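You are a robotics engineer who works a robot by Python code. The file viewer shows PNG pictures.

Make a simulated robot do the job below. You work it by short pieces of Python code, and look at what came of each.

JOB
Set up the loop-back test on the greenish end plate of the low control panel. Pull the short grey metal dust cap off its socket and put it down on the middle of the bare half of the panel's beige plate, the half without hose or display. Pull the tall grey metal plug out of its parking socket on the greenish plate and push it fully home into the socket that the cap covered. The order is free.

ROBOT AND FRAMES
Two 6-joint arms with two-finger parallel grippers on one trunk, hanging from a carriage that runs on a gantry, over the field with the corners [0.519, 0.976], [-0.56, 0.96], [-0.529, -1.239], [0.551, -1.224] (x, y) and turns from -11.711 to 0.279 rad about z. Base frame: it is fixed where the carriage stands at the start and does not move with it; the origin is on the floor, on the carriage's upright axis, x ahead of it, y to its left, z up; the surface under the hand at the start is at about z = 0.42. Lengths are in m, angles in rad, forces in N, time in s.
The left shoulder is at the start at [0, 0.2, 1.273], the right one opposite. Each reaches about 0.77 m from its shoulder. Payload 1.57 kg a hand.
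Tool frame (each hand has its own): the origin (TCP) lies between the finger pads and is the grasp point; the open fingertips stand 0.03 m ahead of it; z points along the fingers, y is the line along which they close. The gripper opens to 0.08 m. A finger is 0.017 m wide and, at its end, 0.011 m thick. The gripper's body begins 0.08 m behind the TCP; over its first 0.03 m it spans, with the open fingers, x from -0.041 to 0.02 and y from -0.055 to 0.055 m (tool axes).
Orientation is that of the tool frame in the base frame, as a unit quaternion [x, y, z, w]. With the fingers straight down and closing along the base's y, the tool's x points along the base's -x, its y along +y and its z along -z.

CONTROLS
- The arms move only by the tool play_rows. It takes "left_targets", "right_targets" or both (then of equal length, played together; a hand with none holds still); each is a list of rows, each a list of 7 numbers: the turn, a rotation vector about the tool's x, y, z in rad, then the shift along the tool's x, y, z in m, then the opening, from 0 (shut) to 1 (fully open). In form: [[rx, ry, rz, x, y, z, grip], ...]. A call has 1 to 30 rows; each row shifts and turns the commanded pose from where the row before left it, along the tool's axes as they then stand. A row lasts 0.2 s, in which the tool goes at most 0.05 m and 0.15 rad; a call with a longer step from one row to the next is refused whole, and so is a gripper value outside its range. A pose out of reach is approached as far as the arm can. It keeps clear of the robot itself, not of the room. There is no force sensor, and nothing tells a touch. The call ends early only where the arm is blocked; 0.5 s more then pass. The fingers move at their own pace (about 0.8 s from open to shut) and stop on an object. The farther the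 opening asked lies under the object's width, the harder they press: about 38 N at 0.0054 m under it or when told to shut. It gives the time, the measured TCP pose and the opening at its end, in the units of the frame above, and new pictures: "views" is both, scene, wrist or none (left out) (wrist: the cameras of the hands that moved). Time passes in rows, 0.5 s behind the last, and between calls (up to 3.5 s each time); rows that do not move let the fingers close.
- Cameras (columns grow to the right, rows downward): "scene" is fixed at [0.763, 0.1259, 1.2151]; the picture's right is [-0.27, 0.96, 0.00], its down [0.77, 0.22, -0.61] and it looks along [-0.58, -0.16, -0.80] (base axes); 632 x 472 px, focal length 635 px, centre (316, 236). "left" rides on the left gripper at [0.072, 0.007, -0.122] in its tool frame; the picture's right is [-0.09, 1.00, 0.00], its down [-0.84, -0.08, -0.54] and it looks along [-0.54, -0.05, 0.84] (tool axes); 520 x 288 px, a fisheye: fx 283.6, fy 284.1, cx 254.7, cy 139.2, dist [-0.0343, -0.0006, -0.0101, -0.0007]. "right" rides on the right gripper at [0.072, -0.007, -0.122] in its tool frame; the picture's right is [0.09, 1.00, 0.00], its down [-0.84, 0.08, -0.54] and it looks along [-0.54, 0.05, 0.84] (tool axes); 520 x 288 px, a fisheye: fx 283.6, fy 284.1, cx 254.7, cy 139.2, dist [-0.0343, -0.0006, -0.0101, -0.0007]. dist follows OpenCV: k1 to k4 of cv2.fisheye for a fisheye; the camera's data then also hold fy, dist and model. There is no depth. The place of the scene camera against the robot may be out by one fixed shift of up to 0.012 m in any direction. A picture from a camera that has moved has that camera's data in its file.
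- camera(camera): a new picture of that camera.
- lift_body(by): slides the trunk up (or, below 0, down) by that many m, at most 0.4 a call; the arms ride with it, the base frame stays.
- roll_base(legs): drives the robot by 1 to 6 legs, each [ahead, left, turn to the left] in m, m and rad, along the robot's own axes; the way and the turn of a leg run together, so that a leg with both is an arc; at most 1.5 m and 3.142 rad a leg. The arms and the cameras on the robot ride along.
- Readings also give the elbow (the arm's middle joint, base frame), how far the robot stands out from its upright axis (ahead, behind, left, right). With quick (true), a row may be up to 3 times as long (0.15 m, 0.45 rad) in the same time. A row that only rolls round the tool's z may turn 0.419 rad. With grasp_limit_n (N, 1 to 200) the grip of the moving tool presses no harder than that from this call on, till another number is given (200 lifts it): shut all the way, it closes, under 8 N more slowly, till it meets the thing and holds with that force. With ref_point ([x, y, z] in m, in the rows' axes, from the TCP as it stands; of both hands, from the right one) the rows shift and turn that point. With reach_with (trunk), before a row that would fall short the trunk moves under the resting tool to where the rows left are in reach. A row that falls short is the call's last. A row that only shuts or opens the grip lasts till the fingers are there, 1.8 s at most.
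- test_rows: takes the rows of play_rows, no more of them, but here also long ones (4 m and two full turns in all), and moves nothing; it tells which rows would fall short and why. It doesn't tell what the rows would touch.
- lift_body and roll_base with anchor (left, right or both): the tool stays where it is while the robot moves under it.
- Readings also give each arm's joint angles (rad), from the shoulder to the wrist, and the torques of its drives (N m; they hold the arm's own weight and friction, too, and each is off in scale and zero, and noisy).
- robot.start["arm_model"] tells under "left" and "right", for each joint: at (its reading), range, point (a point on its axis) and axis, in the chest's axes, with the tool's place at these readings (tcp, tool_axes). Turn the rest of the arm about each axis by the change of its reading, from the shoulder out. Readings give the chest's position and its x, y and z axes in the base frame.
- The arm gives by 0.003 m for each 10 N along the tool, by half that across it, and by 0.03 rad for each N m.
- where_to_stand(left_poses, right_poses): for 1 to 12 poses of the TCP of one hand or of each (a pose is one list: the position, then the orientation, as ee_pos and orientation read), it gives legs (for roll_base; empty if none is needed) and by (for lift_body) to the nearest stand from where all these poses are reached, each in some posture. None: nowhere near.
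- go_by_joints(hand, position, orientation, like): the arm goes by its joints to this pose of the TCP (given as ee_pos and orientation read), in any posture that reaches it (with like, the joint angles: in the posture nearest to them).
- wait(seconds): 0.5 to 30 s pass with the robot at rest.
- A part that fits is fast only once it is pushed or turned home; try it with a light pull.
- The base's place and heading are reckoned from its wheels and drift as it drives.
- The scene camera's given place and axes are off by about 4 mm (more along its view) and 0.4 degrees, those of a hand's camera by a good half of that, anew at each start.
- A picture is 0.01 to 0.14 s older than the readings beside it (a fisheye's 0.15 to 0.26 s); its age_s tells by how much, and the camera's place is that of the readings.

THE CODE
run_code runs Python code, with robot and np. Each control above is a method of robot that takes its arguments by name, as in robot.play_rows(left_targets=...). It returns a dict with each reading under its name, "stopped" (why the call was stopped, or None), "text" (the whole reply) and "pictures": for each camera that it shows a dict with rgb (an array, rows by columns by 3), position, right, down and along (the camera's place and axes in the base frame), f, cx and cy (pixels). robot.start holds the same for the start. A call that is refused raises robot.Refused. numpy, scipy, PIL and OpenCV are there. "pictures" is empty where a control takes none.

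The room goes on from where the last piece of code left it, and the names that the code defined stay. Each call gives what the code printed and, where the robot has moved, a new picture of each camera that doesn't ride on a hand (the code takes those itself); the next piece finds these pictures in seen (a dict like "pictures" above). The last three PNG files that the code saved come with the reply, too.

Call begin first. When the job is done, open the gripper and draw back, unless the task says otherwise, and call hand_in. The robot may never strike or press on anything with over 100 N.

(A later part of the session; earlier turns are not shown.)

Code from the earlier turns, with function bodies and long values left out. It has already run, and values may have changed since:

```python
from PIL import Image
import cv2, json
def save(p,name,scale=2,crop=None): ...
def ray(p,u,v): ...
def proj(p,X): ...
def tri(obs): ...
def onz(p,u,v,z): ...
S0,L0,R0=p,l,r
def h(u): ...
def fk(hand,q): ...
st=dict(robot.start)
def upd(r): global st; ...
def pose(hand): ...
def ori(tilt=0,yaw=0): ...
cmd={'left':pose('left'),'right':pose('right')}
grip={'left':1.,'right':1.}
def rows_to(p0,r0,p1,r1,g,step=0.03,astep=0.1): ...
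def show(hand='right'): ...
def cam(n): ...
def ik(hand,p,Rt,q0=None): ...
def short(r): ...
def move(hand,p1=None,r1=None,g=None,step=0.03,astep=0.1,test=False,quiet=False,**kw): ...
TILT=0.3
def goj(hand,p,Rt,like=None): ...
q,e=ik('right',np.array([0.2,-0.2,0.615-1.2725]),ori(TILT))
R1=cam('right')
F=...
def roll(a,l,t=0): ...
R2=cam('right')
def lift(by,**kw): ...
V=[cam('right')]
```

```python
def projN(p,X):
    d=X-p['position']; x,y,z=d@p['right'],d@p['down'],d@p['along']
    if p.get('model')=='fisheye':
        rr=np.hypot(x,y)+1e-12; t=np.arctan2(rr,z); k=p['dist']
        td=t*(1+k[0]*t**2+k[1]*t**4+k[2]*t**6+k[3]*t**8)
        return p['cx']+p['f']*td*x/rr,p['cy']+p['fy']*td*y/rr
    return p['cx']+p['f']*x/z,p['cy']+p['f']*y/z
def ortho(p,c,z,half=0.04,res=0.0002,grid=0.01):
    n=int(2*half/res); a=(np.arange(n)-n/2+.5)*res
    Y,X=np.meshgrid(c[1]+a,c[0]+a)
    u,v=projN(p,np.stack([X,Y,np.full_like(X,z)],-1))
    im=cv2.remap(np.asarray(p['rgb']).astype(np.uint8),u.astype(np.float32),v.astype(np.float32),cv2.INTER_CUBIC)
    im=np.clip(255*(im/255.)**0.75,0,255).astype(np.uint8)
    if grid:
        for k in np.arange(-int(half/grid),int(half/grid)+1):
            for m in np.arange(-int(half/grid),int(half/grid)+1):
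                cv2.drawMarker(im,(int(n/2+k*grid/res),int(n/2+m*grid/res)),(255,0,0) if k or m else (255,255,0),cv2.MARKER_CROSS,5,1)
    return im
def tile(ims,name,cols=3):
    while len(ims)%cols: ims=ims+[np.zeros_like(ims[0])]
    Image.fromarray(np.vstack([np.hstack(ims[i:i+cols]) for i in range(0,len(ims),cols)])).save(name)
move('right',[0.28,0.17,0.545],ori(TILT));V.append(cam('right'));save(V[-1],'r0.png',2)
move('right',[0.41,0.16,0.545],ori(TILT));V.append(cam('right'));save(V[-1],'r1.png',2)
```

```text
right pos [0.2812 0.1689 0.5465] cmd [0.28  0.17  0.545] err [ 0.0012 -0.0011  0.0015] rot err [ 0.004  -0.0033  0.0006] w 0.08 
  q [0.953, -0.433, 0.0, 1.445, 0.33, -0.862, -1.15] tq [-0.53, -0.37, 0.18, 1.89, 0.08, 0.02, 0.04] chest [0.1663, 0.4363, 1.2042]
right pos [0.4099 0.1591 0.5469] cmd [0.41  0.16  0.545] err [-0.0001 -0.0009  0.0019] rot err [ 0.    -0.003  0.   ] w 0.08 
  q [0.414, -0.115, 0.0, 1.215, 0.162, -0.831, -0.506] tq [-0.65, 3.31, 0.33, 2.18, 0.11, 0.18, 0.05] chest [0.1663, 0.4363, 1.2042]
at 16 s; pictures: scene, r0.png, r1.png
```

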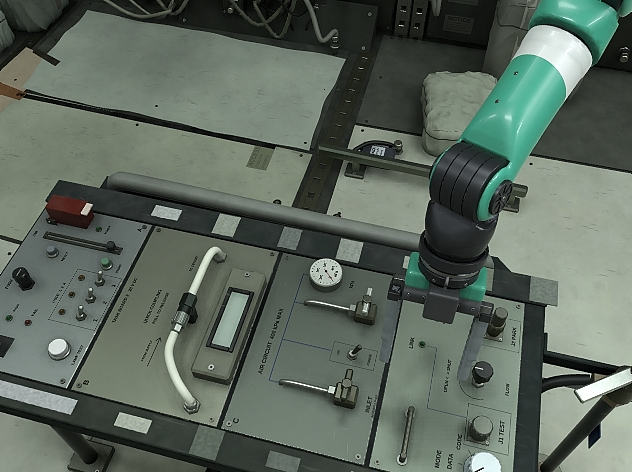

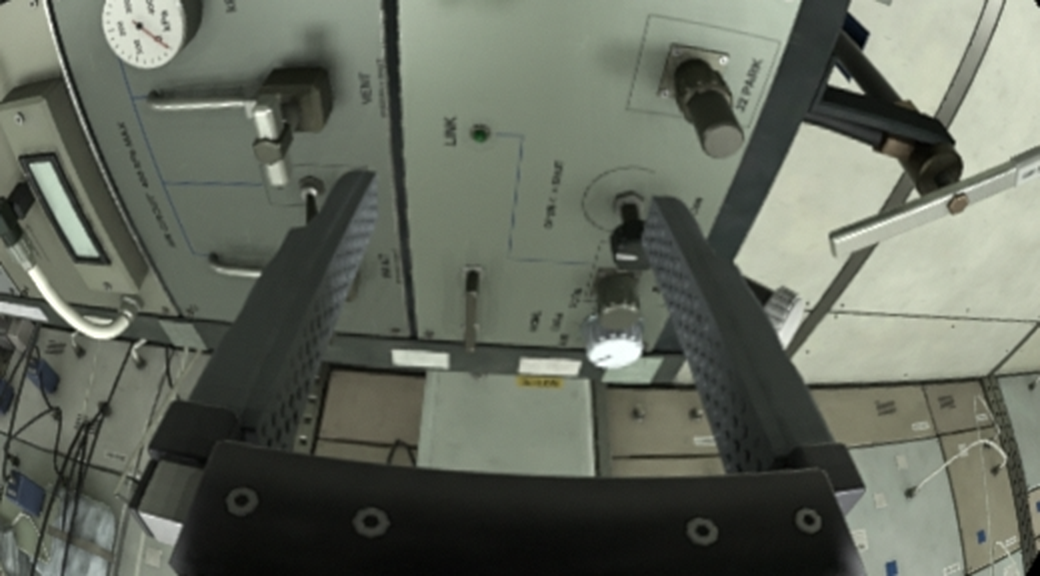

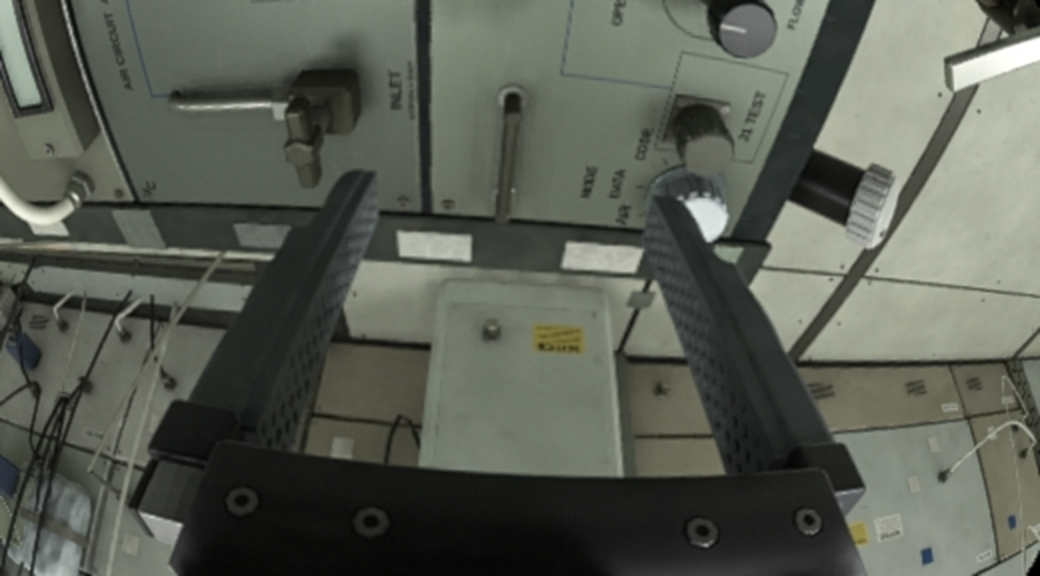

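```python
F={'captop':[(V[0],529,149),(V[4],708,154),(V[1],516,253),(V[3],621,321)],
'plugtop':[(V[2],537,178),(V[3],722,140)],
'J1 fr a':[(V[0],497,45),(V[4],683,52)],
'J1 fr b':[(V[0],624,59),(V[4],788,73),(V[1],597,174)],
'J1 fr c':[(V[0],601,156),(V[4],753,162)],
'J2 fr a':[(V[2],482,55),(V[3],649,15)],
'J2 fr b':[(V[2],625,69),(V[3],780,41)],
'J2 fr c':[(V[2],605,155),(V[3],749,124)],
'J2 fr d':[(V[2],476,145),(V[3],627,108)],
'corner':[(V[0],381,77),(V[4],562,73),(V[1],389,188),(V[3],510,259),(V[2],397,281)],
'flowtop':[(V[1],509,163),(V[4],748,29),(V[2],491,283)],
'modetop':[(V[0],537,221),(V[1],523,302),(V[2],509,369),(V[3],613,353)],
}
for k,v in F.items(): print(k,*tri([(a,h(b),h(c)) for a,b,c in v]))
tile([ortho(V[i],[0.435,0.243],0.418) for i in [0,4,1]]+[ortho(V[i],[0.275,0.243],0.418) for i in [2,3]]+[ortho(S0,[0.275,0.243],0.418)],'o.png')
```

```text
captop [0.4417 0.2492 0.4426] [0.0008, 0.0002, 0.0029, 0.0023]
plugtop [0.2944 0.2538 0.4607] [0.0005, 0.0005]
J1 fr a [0.4028 0.2306 0.4234] [0.0001, 0.0001]
J1 fr b [0.406  0.2882 0.4134] [0.0016, 0.0009, 0.0012]
J1 fr c [0.4561 0.2849 0.4229] [0.0002, 0.0002]
J2 fr a [0.268  0.226  0.4072] [0.0004, 0.0004]
J2 fr b [0.2662 0.2915 0.4082] [0.0003, 0.0003]
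J2 fr c [0.3161 0.2916 0.4095] [0.0002, 0.0002]
J2 fr d [0.3187 0.2261 0.4089] [0.0, 0.0]
corner [0.4264 0.1802 0.415 ] [0.0016, 0.0012, 0.0013, 0.0016, 0.0013]
flowtop [0.3724 0.2408 0.4536] [0.001, 0.0015, 0.0012]
modetop [0.4985 0.2593 0.4289] [0.0005, 0.0019, 0.0004, 0.0024]
at 16 s; pictures: o.png
```

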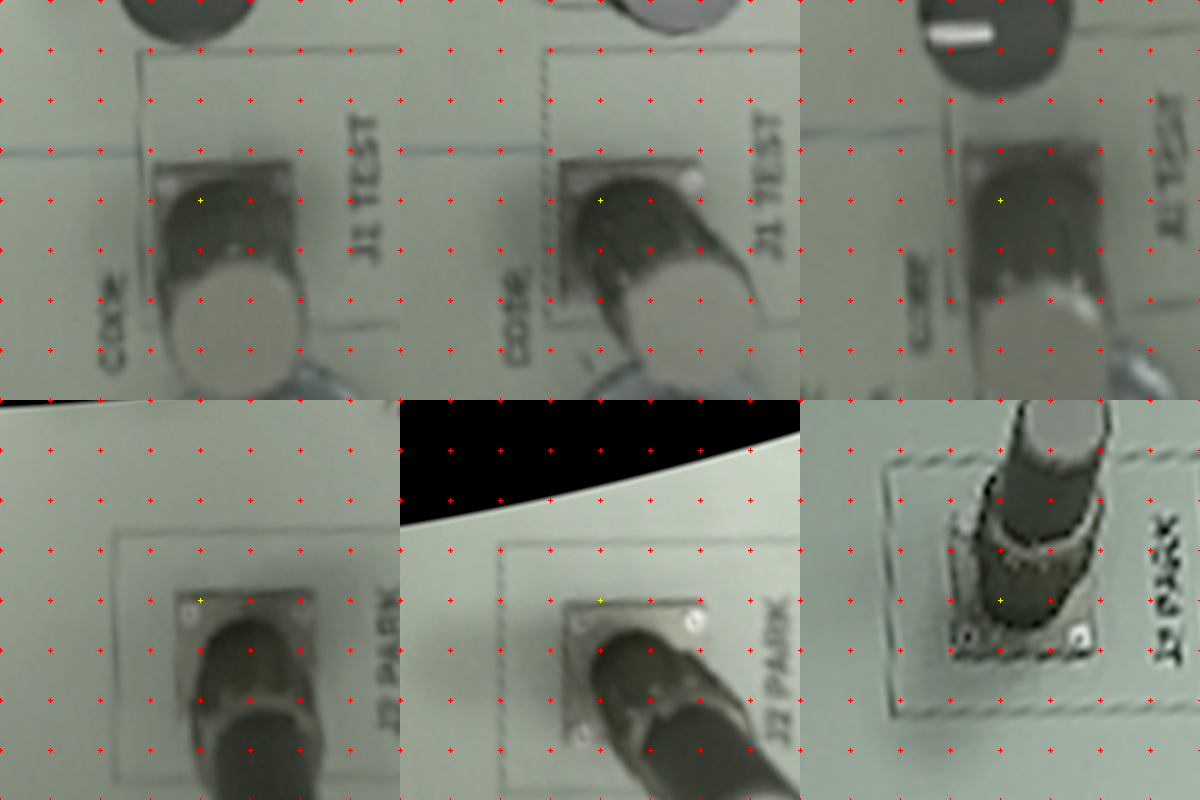

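```python
move('right',[0.434,0.248,0.56],ori(TILT),g=0.6)
lift(-0.06)
cmd['right']=(cmd['right'][0],cmd['right'][1])
move('right',[0.434,0.248,0.495],ori(TILT))
V.append(cam('right'));save(V[-1],'r0.png',2)
save(cam('scene'),'s.png',5,(400,280,600,472))
```

```text
right pos [0.4333 0.2484 0.5594] cmd [0.434 0.248 0.56 ] err [-0.0007  0.0004 -0.0006] rot err [ 0.    -0.003  0.   ] w 0.048 
  q [-0.052, -0.115, 0.0, 1.279, -0.023, -0.862, 0.066] tq [0.58, 3.45, 0.33, 2.42, 0.02, 0.23, -0.02] chest [0.1663, 0.4363, 1.2042]
right pos [0.4333 0.2477 0.5004] cmd [0.4333 0.2477 0.5004] err [0. 0. 0.] rot err [0. 0. 0.] w 0.048 
  q [-0.051, -0.113, 0.0, 1.269, -0.019, -0.855, 0.063] tq [-0.16, 3.4, 0.31, 1.93, -0.02, 0.28, 0.04] chest [0.1659, 0.4373, 1.1448]
right pos [0.4341 0.2476 0.4938] cmd [0.434 0.248 0.495] err [ 0.0001 -0.0004 -0.0012] rot err [ 0.002  -0.003   0.0003] w 0.048 
  q [-0.051, -0.101, 0.0, 1.23, -0.019, -0.827, 0.063] tq [-0.39, 3.5, 0.14, 2.21, -0.04, 0.26, 0.03] chest [0.1659, 0.4373, 1.1448]
at 20 s; pictures: scene, r0.png, s.png
```

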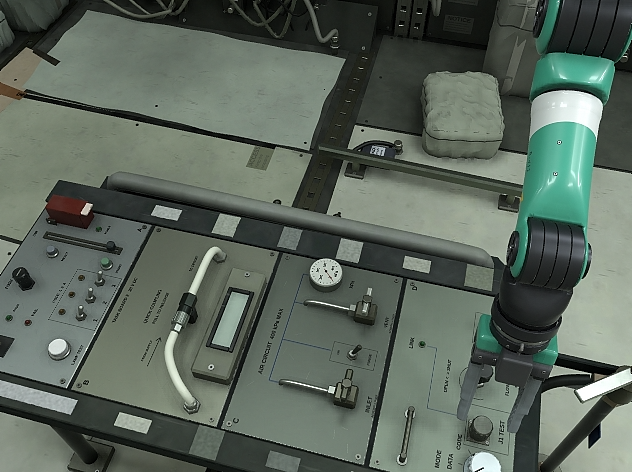

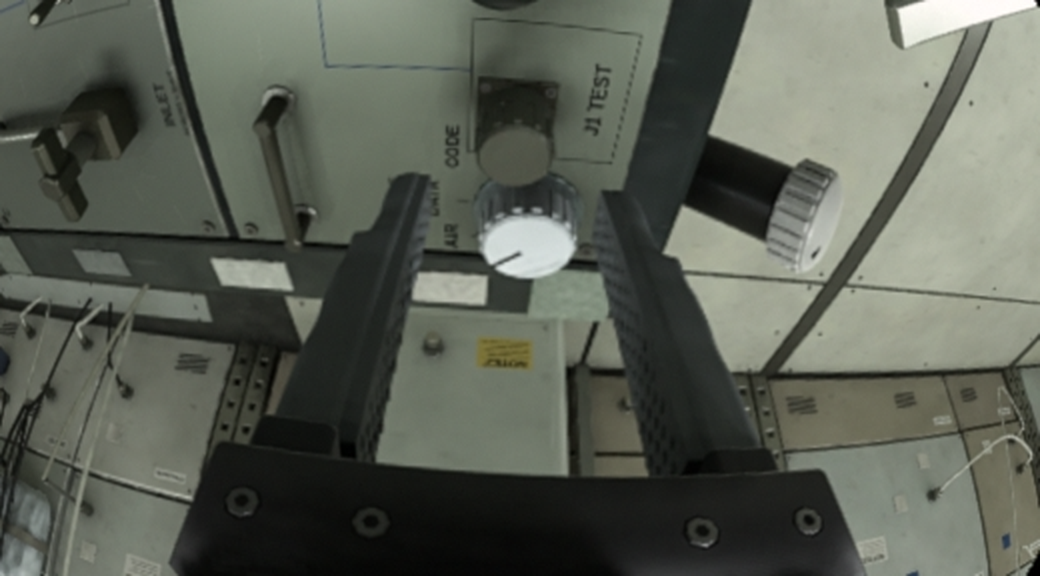

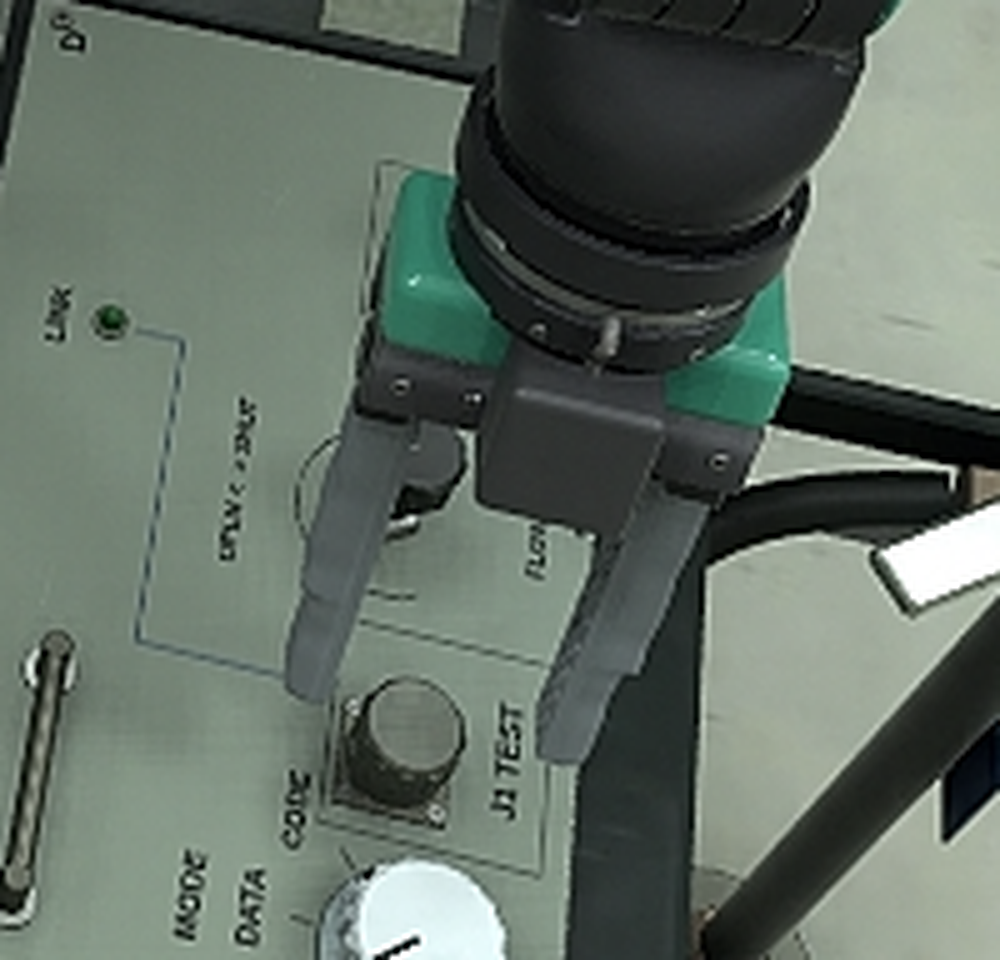

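```python
P,Q=pose('right');S1=cam('scene')
for sx in [0.0085,0,-0.0085]:
  for sy in [-0.024,0.024]:
    X=P+Q.apply([sx,sy,0.03]);print(sx,sy,X,'hand',(proj(V[-1],X)+.5)*2-.5,'scene',(proj(S1,X)-[400,280]+.5)*5)
print(tri([(V[-1],h(515),h(155)),(V[0],h(529),h(149)),(V[4],h(708),h(154))]))
def s5(u,v): return 400+(u+.5)/5-.5,280+(v+.5)/5-.5
print('cap',tri([(V[-1],h(515),h(155)),(S1,*s5(413,726))]))
print('frame b',tri([(V[-1],h(641),h(35)),(S0,*s5(556,667))]))
print('corner',tri([(V[-1],h(326),h(66)),(S0,*s5(136,637))]))
save(V[-1],'r0.png',6,(180,0,340,150))
```

```text
0.0085 -0.024 [0.4349 0.2237 0.4626] hand [424.7837 178.8034] scene [334.4235 712.3866]
0.0085 0.024 [0.4349 0.2717 0.4627] hand [587.574 192.666] scene [533.9323 764.7508]
0 -0.024 [0.4431 0.2237 0.4651] hand [424.0213 204.9348] scene [331.913  739.9126]
0 0.024 [0.443  0.2717 0.4652] hand [583.2384 218.2232] scene [533.1703 793.0316]
-0.0085 -0.024 [0.4512 0.2237 0.4677] hand [423.4185 229.9988] scene [329.3578 767.9275]
-0.0085 0.024 [0.4512 0.2717 0.4678] hand [578.9893 242.7358] scene [532.3946 821.82  ]
(array([0.4417, 0.2495, 0.4417]), [0.0018, 0.0014, 0.0006])
cap (array([0.4296, 0.2467, 0.4542]), [0.0028, 0.0028])
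frame b (array([0.3948, 0.2819, 0.4335]), [0.0015, 0.0015])
corner (array([0.4158, 0.1807, 0.4279]), [0.0049, 0.0049])
at 20 s; pictures: r0.png
```

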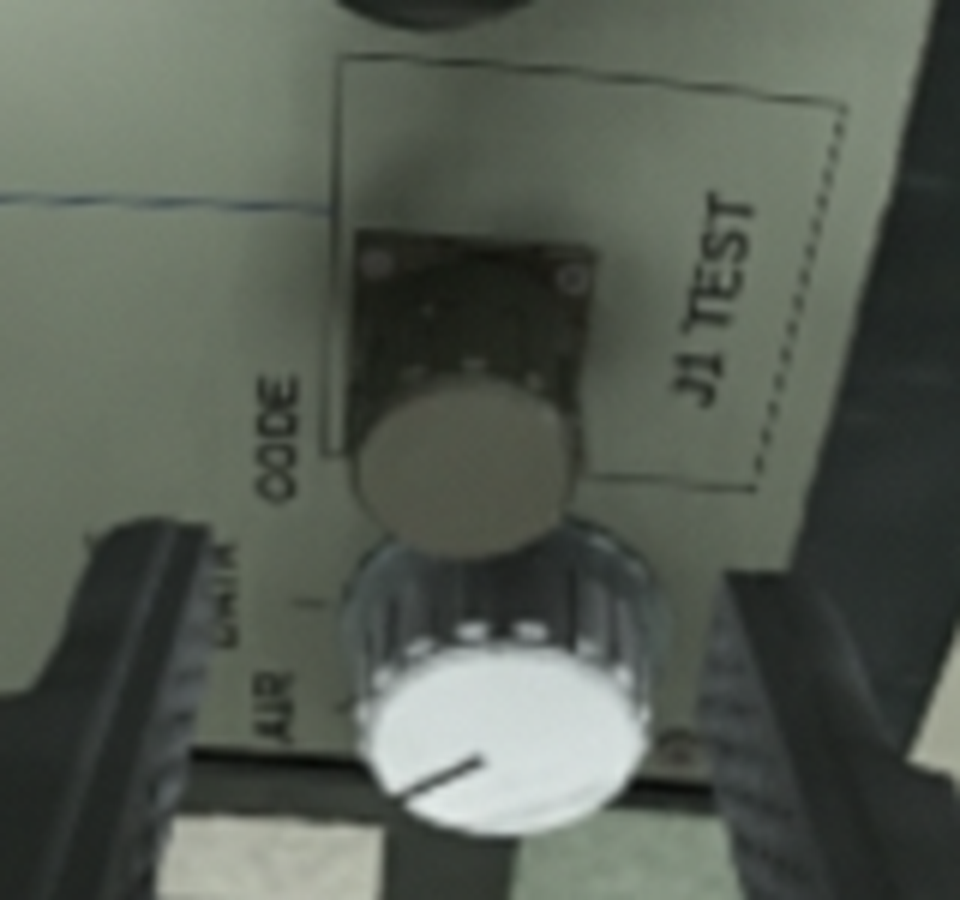

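```python
def shifted(p,d): q=dict(p);q['position']=np.array(p['position'])+d;return q
Xm=P+Q.apply([-0.0085,0,0.03])
o,d=ray(S1,*s5(435,732)); e=(Xm-o)-d*((Xm-o)@d); print('scene shift',e); dS=e
Xn=P+Q.apply([0.0085,0,0.03])
o,d=ray(V[-1],h(516),h(183.5)); e=(Xn-o)-d*((Xn-o)@d); print('hand shift',e); dH=e
Sc=shifted(S0,dS);Vc=shifted(V[-1],dH)
print('cap',tri([(Vc,h(515),h(155)),(Sc,*s5(413,726))]))
print('frame b',tri([(Vc,h(641),h(35)),(Sc,*s5(556,667))]))
print('frame a',tri([(Vc,h(474),h(18)),(Sc,*s5(343,616))]))
print('frame c',tri([(Vc,h(611),h(163)),(Sc,*s5(541,876))]))
print('corner',tri([(Vc,h(326),h(66)),(Sc,*s5(136,637))]))
print('plugtop',tri([(shifted(V[2],dH),h(537),h(178)),(Sc,*s5(506,165))]))
print('J2 b',tri([(shifted(V[2],dH),h(625),h(69)),(Sc,*s5(605,209))]))
print('J2 d',tri([(shifted(V[2],dH),h(476),h(145)),(Sc,*s5(362,312))]))
```

```text
scene shift [ 0.0132  0.0015 -0.0056]
hand shift [ 0.0006 -0.0027  0.0003]
cap (array([0.44  , 0.2469, 0.4422]), [0.0005, 0.0005])
frame b (array([0.4029, 0.2847, 0.4167]), [0.0006, 0.0006])
frame a (array([0.4039, 0.2297, 0.4162]), [0.0005, 0.0005])
frame c (array([0.4586, 0.2857, 0.4168]), [0.0003, 0.0003])
corner (array([0.4245, 0.1783, 0.4165]), [0.0002, 0.0002])
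plugtop (array([0.2887, 0.2491, 0.4676]), [0.001, 0.001])
J2 b (array([0.2621, 0.2858, 0.4168]), [0.0008, 0.0008])
J2 d (array([0.3137, 0.2232, 0.4165]), [0.0005, 0.0005])
at 20 s; pictures: none, as the robot has not moved
```

```python
move('right',[0.4335,0.2472,0.470],ori(TILT),step=0.01,quiet=True)
move('right',[0.4335,0.2472,0.4565],ori(TILT),step=0.005)
V.append(cam('right'));save(V[-1],'r0.png',5,(160,20,360,200))
save(cam('scene'),'s.png',8,(420,370,540,472))
```

```text
right pos [0.4332 0.247  0.4547] cmd [0.4335 0.2472 0.4565] err [-0.0003 -0.0002 -0.0018] rot err [ 0.    -0.001  0.   ] w 0.048 
  q [-0.049, 0.012, 0.0, 0.888, -0.026, -0.6, 0.07] tq [-0.22, 4.09, 0.43, 1.83, -0.03, 0.3, 0.01] chest [0.1659, 0.4373, 1.1448]
at 22 s; pictures: scene, r0.png, s.png
```

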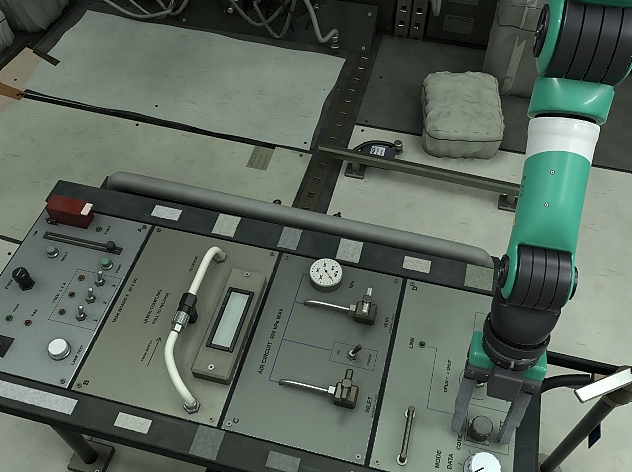

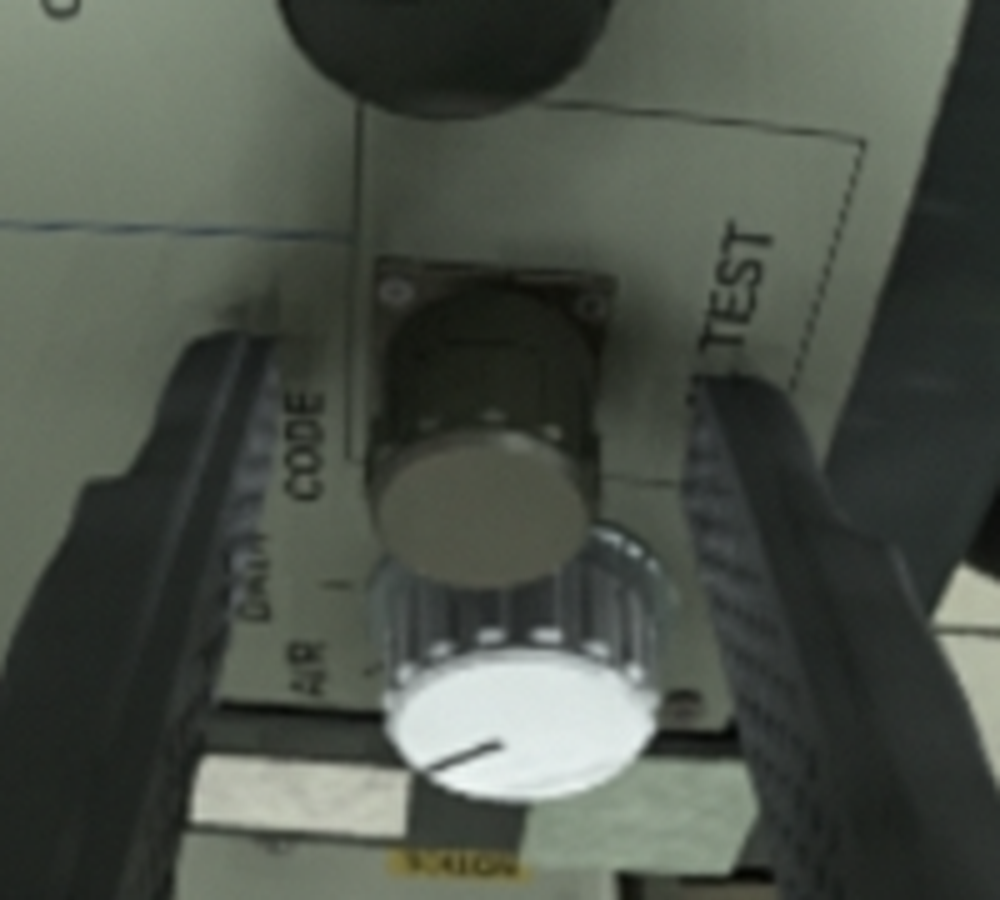

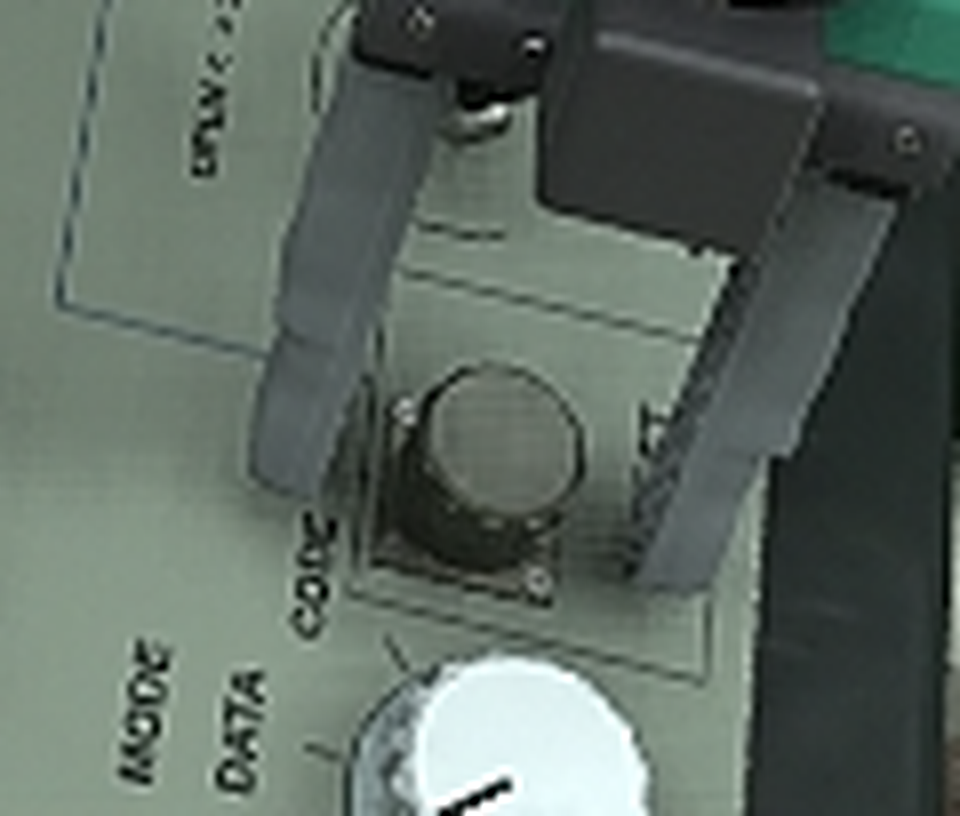

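```python
def setgrip(hand,g,n=2,**kw):
    grip[hand]=g
    r=upd(robot.play_rows(**{hand+'_targets':[[0,0,0,0,0,0,float(g)]]*n},**kw));show(hand);return r
setgrip('right',0.36)
setgrip('right',0.0)
capP=pose('right')[0].copy()
V.append(cam('right'));save(V[-1],'r0.png',5,(160,20,360,200))
move('right',cmd['right'][0]+[0,0,0.012],step=0.002)
V.append(cam('right'));save(V[-1],'r1.png',5,(160,20,360,200))
save(cam('scene'),'s.png',8,(420,370,540,472))
```

```text
right pos [0.4333 0.247  0.4547] cmd [0.4335 0.2472 0.4565] err [-0.0002 -0.0002 -0.0018] rot err [ 0.    -0.003  0.   ] w 0.029 
  q [-0.049, 0.014, 0.0, 0.888, -0.026, -0.6, 0.07] tq [-0.12, 3.65, 0.11, 1.73, -0.04, 0.22, 0.02] chest [0.1659, 0.4373, 1.1448]
right pos [0.4333 0.2469 0.4547] cmd [0.4335 0.2472 0.4565] err [-0.0002 -0.0003 -0.0018] rot err [ 0.    -0.003  0.   ] w 0.0245 
  q [-0.049, 0.014, 0.0, 0.888, -0.026, -0.6, 0.07] tq [-0.37, 3.47, 0.3, 1.98, 0.02, 0.21, 0.0] chest [0.1659, 0.4373, 1.1448]
right pos [0.4349 0.2472 0.4676] cmd [0.4335 0.2472 0.4685] err [ 0.0014  0.     -0.0009] rot err [ 0.    -0.003  0.   ] w 0.0255 
  q [-0.051, -0.026, 0.0, 1.004, -0.023, -0.677, 0.068] tq [-0.15, 3.13, 0.17, 2.29, -0.03, 0.11, 0.01] chest [0.1659, 0.4373, 1.1448]
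at 26 s; pictures: scene, r0.png, r1.png, s.png
```

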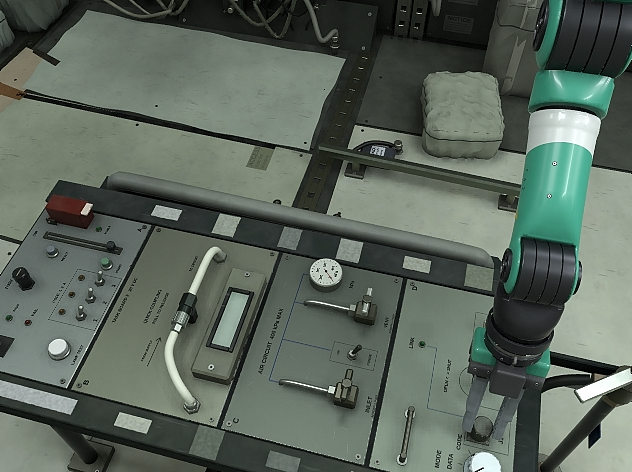

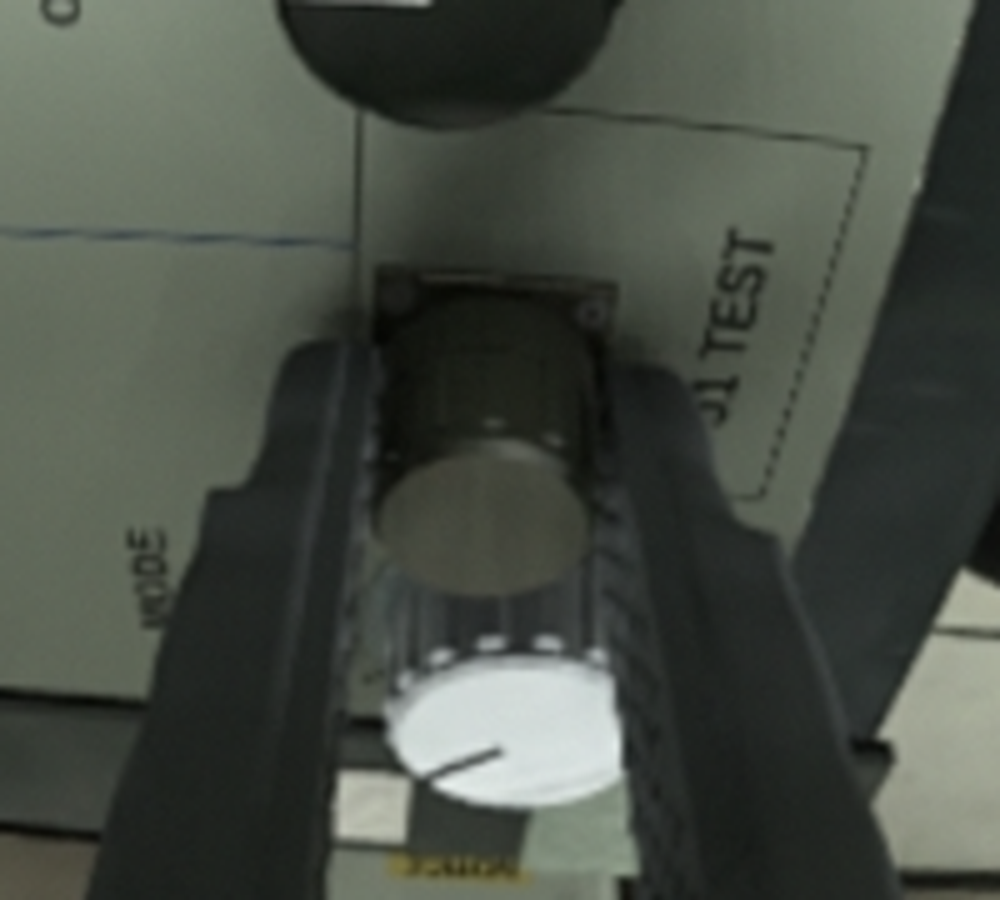

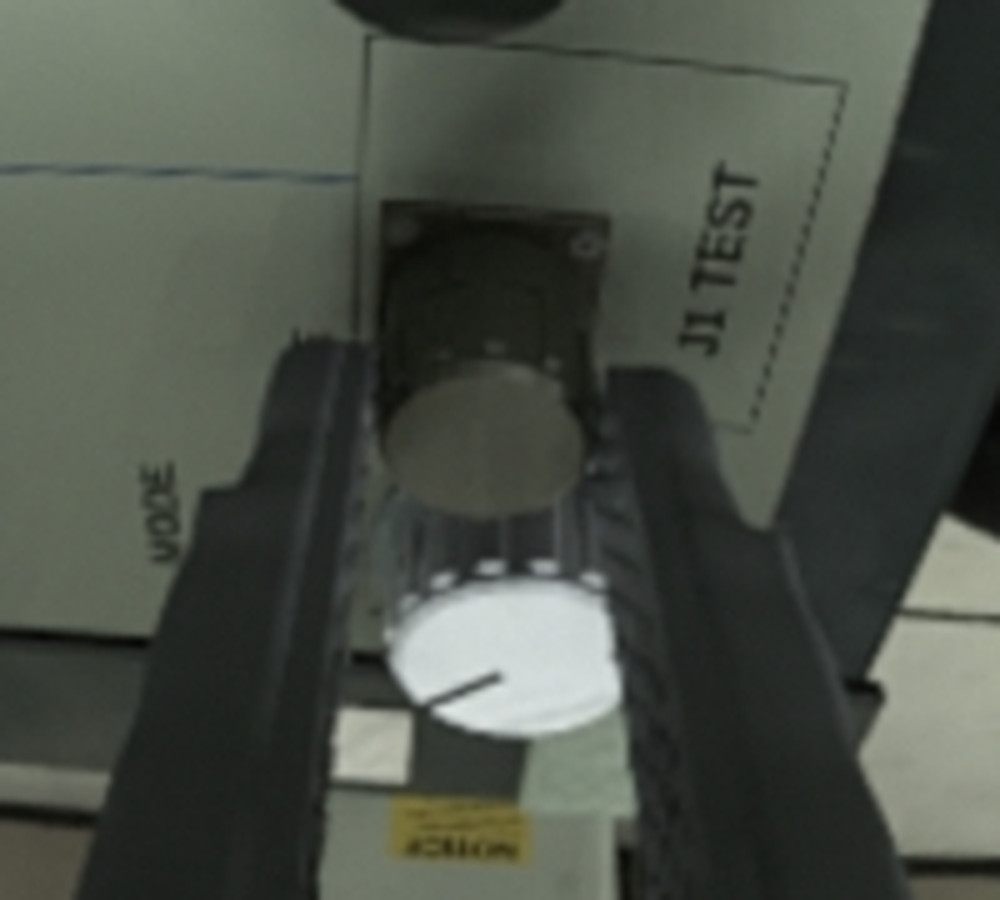

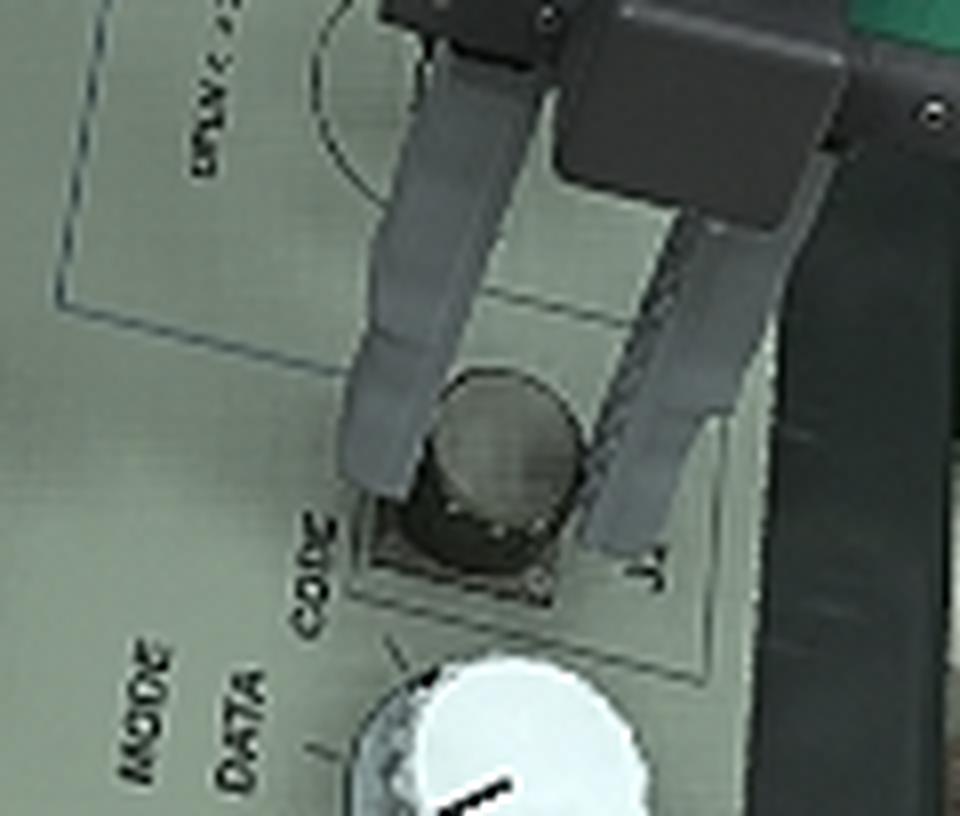

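```python
setgrip('right',0.5)
move('right',[0.4335,0.2472,0.4555],step=0.005)
A0=cam('right')
r=setgrip('right',0.0);print(r['text'])
r=upd(robot.wait(seconds=1.0));show()
A1=cam('right')
move('right',cmd['right'][0]+[-0.0005,0,0.005],step=0.005)
A2=cam('right')
def crop(p,box,s): 
    im=Image.fromarray(np.asarray(p['rgb']).astype(np.uint8)).crop(box);im=np.array(im.resize((im.width*s,im.height*s),Image.BICUBIC))
    return np.clip(255*(im/255.)**0.65,0,255).astype(np.uint8)
tile([crop(a,(215,55,300,160),6) for a in (A0,A1,A2)],'r0.png')
```

```text
right pos [0.4347 0.2473 0.4676] cmd [0.4335 0.2472 0.4685] err [ 0.0012  0.0001 -0.0009] rot err [ 0.    -0.003  0.   ] w 0.0405 
  q [-0.051, -0.026, 0.0, 1.004, -0.023, -0.677, 0.068] tq [-0.21, 3.47, 0.35, 2.17, 0.01, 0.22, 0.01] chest [0.1659, 0.4373, 1.1448]
right pos [0.4336 0.2471 0.4535] cmd [0.4335 0.2472 0.4555] err [ 0.0001 -0.0001 -0.002 ] rot err [ 0.    -0.003  0.   ] w 0.0405 
  q [-0.051, 0.016, 0.0, 0.88, -0.026, -0.593, 0.072] tq [0.03, 4.08, 0.25, 1.74, 0.02, 0.32, 0.0] chest [0.1659, 0.4373, 1.1448]
right pos [0.4335 0.2468 0.4538] cmd [0.4335 0.2472 0.4555] err [ 0.     -0.0004 -0.0017] rot err [ 0.004  -0.001   0.0006] w 0.0244 
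  q [-0.047, 0.014, 0.0, 0.881, -0.017, -0.595, 0.061] tq [-0.7, 3.57, 0.58, 1.76, 0.0, 0.19, -0.04] chest [0.1659, 0.4371, 1.1448]
t: 28.9
left_ee_pos: [0.408, 0.6675, 0.7208]
left_orientation: [-0.052, 0.829, 0.029, 0.556]
left_width: 0.0798
left_joint angles: [0.229, -0.745, 0.0, 2.058, 0.684, -0.175, -0.71]
left_joint torques: [0.03, -2.48, 0.02, 4.44, 0.13, 0.79, 0.01]
left_elbow: [-0.0099, 0.5947, 0.9017]
right_ee_pos: [0.4335, 0.2468, 0.4538]
right_orientation: [0.0, 0.989, 0.002, 0.15]
right_width: 0.0244
right_joint angles: [-0.047, 0.014, 0.0, 0.881, -0.017, -0.595, 0.061]
right_joint torques: [-0.7, 3.57, 0.58, 1.76, 0.0, 0.19, -0.04]
right_elbow: [0.203, 0.2398, 0.8441]
right joints allow a turn about the tool's z of: [2.967, -2.967]
trunk travel left (down, up): [-0.463, 0.173]
robot x, y, heading: [0.1641, 0.44, -0.0]
stands out: [0.289, 0.242, 0.285, 0.266]
chest position: [0.1659, 0.4371, 1.1448]
chest axes: [[1.0, 0.0015, 0.0], [-0.0015, 1.0, -0.0002], [0.0, 0.0002, 1.0]]
right pos [0.4335 0.2467 0.4538] cmd [0.4335 0.2472 0.4555] err [ 0.     -0.0005 -0.0017] rot err [ 0.0037 -0.001   0.0026] w 0.0244 
  q [-0.045, 0.014, 0.0, 0.881, -0.016, -0.597, 0.059] tq [-0.41, 3.51, 0.26, 1.84, 0.06, 0.27, -0.06] chest [0.1659, 0.4371, 1.1448]
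right pos [0.4334 0.2482 0.4583] cmd [0.433  0.2472 0.4605] err [ 0.0004  0.001  -0.0022] rot err [ 0.    -0.001  0.   ] w 0.0244 
  q [-0.049, -0.002, 0.0, 0.93, -0.024, -0.627, 0.068] tq [0.42, 2.99, 0.46, 2.14, 0.02, 0.16, -0.04] chest [0.1659, 0.4374, 1.1448]
at 31 s; pictures: scene, r0.png
```

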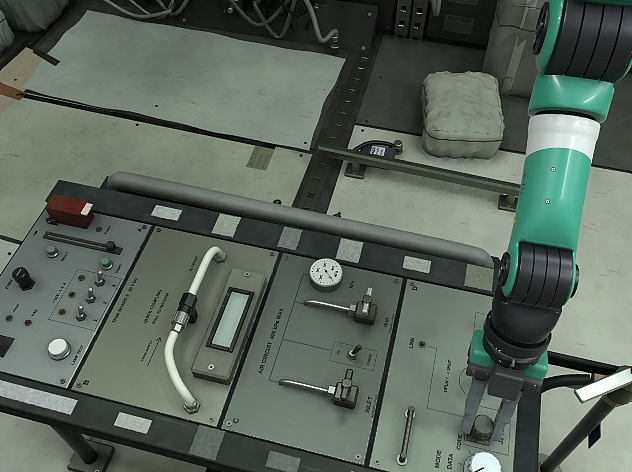

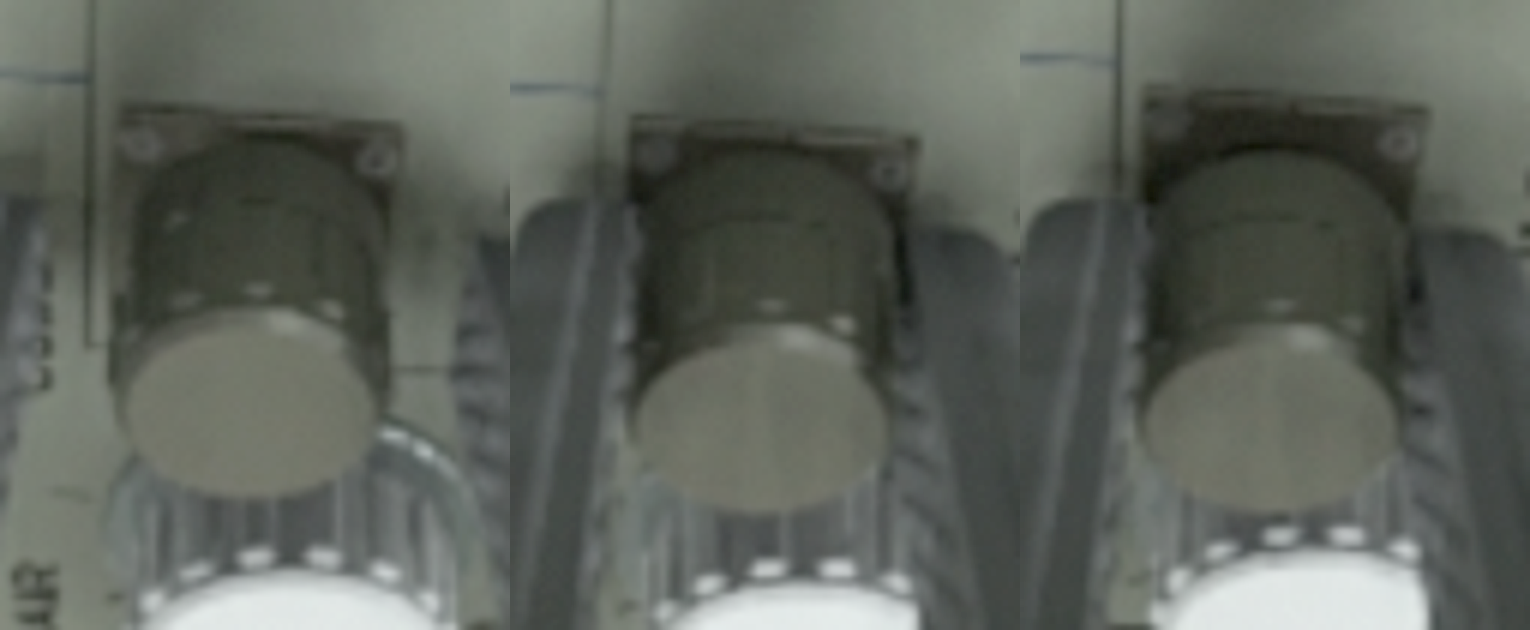

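```python
move('right',cmd['right'][0]+[-0.001,0,0.02],step=0.005)
A3=cam('right')
move('right',cmd['right'][0]+[0,0,0.03],step=0.01)
A4=cam('right')
tile([crop(a,(215,15,300,160),6) for a in (A2,A3,A4)],'r0.png')
save(cam('scene'),'s.png',8,(420,370,540,472))
```

```text
right pos [0.4325 0.2461 0.4791] cmd [0.432  0.2472 0.4805] err [ 0.0005 -0.0011 -0.0014] rot err [ 0.    -0.001  0.   ] w 0.0244 
  q [-0.045, -0.065, 0.0, 1.112, -0.019, -0.745, 0.058] tq [-0.25, 2.82, 0.19, 2.05, -0.05, 0.16, 0.04] chest [0.1659, 0.4373, 1.1448]
right pos [0.4326 0.2468 0.509 ] cmd [0.432  0.2472 0.5105] err [ 0.0006 -0.0004 -0.0015] rot err [ 0.    -0.001  0.   ] w 0.0244 
  q [-0.044, -0.136, 0.0, 1.337, -0.016, -0.901, 0.052] tq [-0.44, 2.3, 0.58, 2.6, -0.04, 0.15, -0.03] chest [0.1659, 0.4373, 1.1448]
at 33 s; pictures: scene, r0.png, s.png
```

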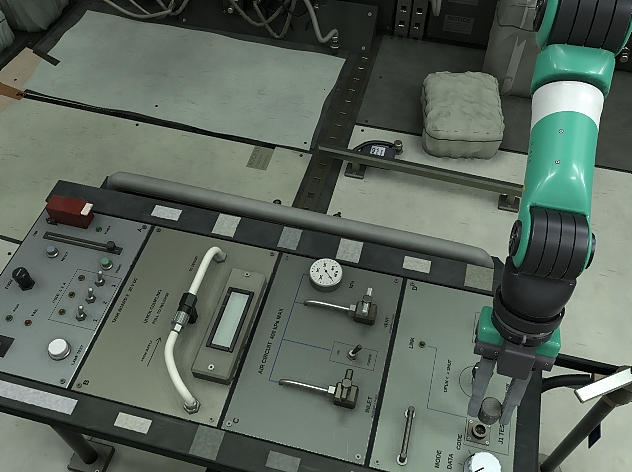

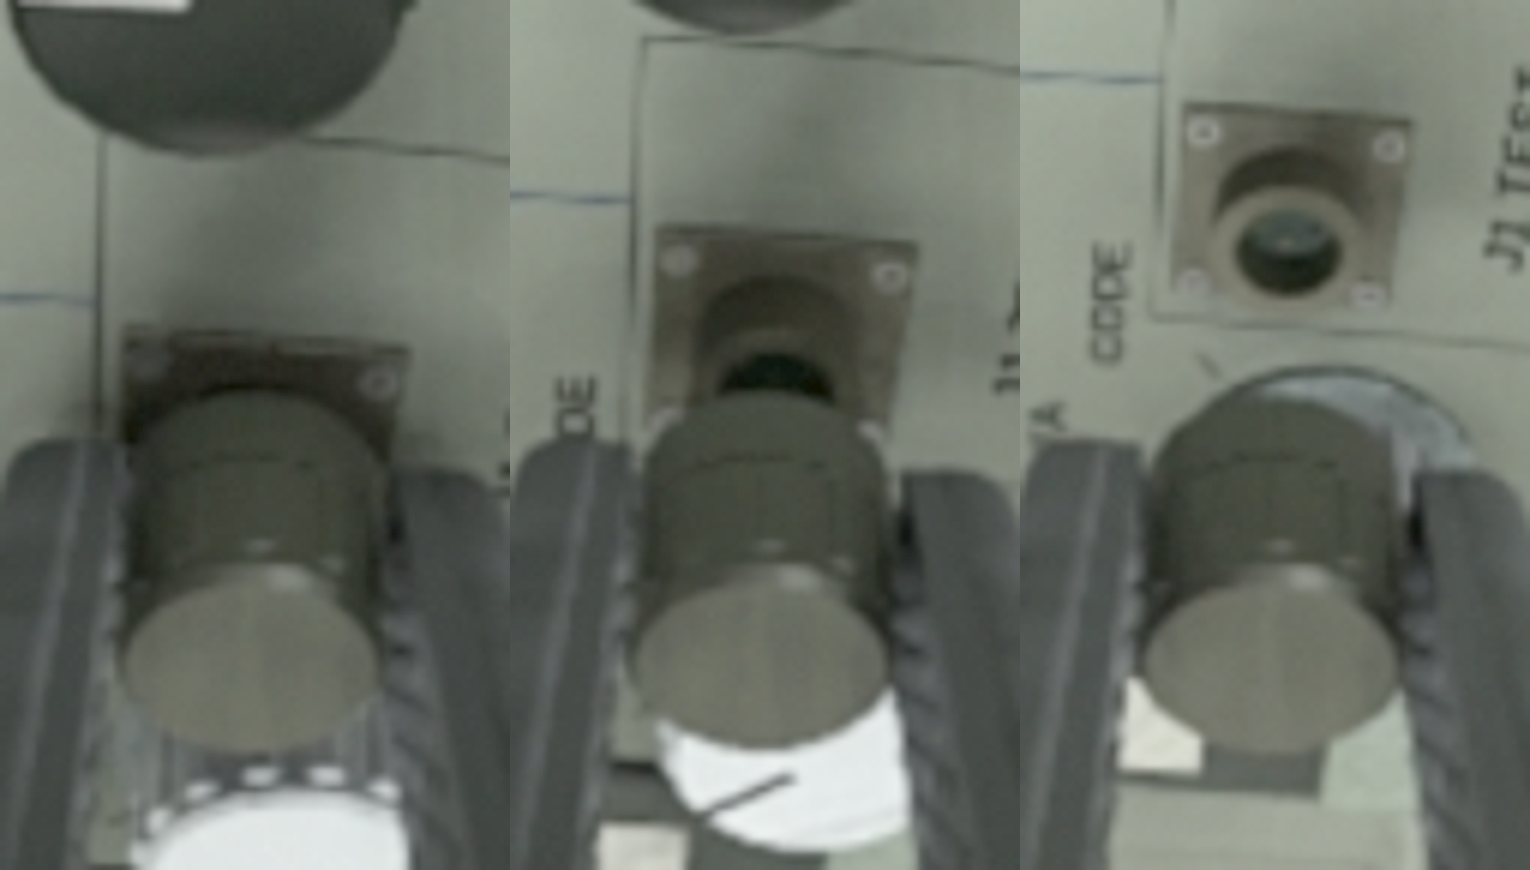

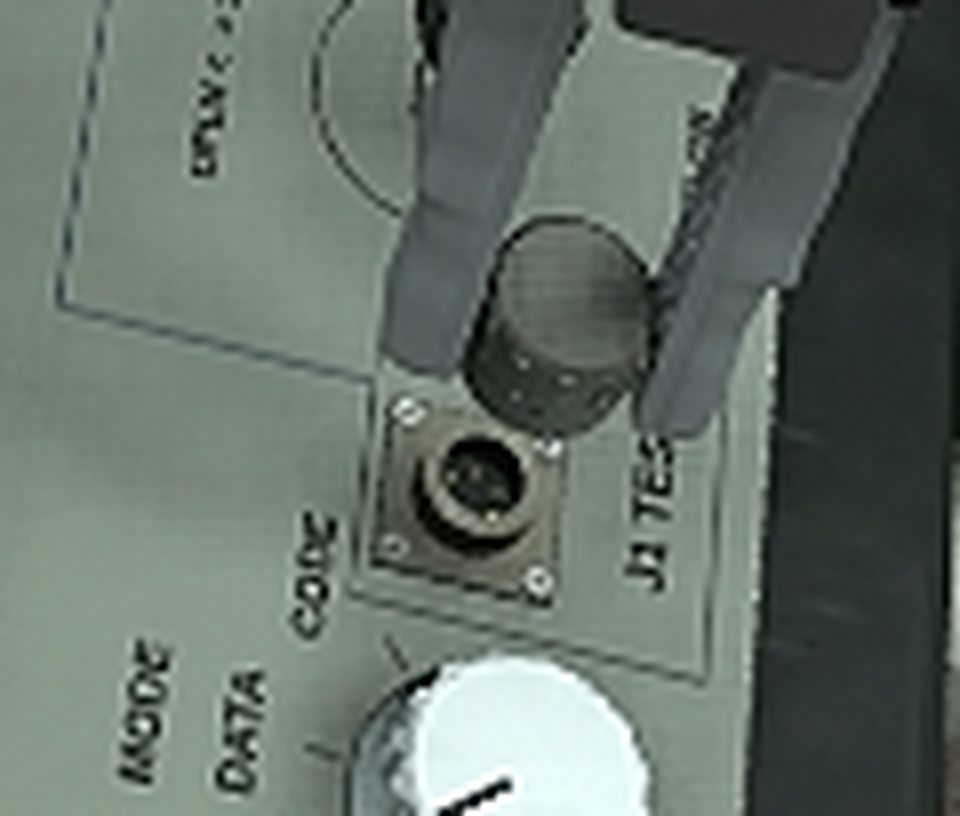

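```python
J1pics=[A3,A4]
lift(0.05)
J1pics.append(cam('right'))
move('right',[0.375,0.245,0.555],ori(TILT))
J1pics.append(cam('right'))
cs=np.array([onz(Sc,h(u),h(v),0.4165) for u,v in [(317,461),(544,508),(158,770),(424,839)]]);print(cs,cs.mean(0))
roll(0,-0.48)
B0=cam('right');save(B0,'r0.png',2)
```

```text
right pos [0.4324 0.2472 0.5589] cmd [0.4324 0.2472 0.5589] err [0. 0. 0.] rot err [0. 0. 0.] w 0.0244 
  q [-0.044, -0.138, 0.0, 1.346, -0.016, -0.906, 0.054] tq [-0.2, 2.56, 0.24, 2.49, -0.03, 0.14, 0.05] chest [0.1654, 0.4364, 1.1936]
right pos [0.3739 0.2436 0.5533] cmd [0.375 0.245 0.555] err [-0.0011 -0.0014 -0.0017] rot err [ 0.002  -0.001   0.0003] w 0.0244 
  q [-0.038, -0.305, 0.0, 1.456, -0.014, -0.85, 0.047] tq [-0.23, 0.8, 0.38, 2.68, -0.07, 0.22, -0.04] chest [0.1654, 0.4364, 1.1936]
[[ 0.2506 -0.2799  0.4165]
 [ 0.2454 -0.093   0.4165]
 [ 0.5195 -0.2733  0.4165]
 [ 0.5158 -0.0854  0.4165]] [ 0.3828 -0.1829  0.4165]
[0.1734, -0.0445, 0.019]
right pos [ 0.3839 -0.2315  0.5531] cmd [ 0.3839 -0.2315  0.5531] err [0. 0. 0.] rot err [0. 0. 0.] w 0.0244 
  q [-0.038, -0.305, 0.0, 1.456, -0.014, -0.85, 0.047] tq [0.39, 1.09, 0.39, 2.49, 0.01, 0.23, -0.04] chest [0.1699, -0.0415, 1.1927]
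at 39 s; pictures: scene, r0.png
```

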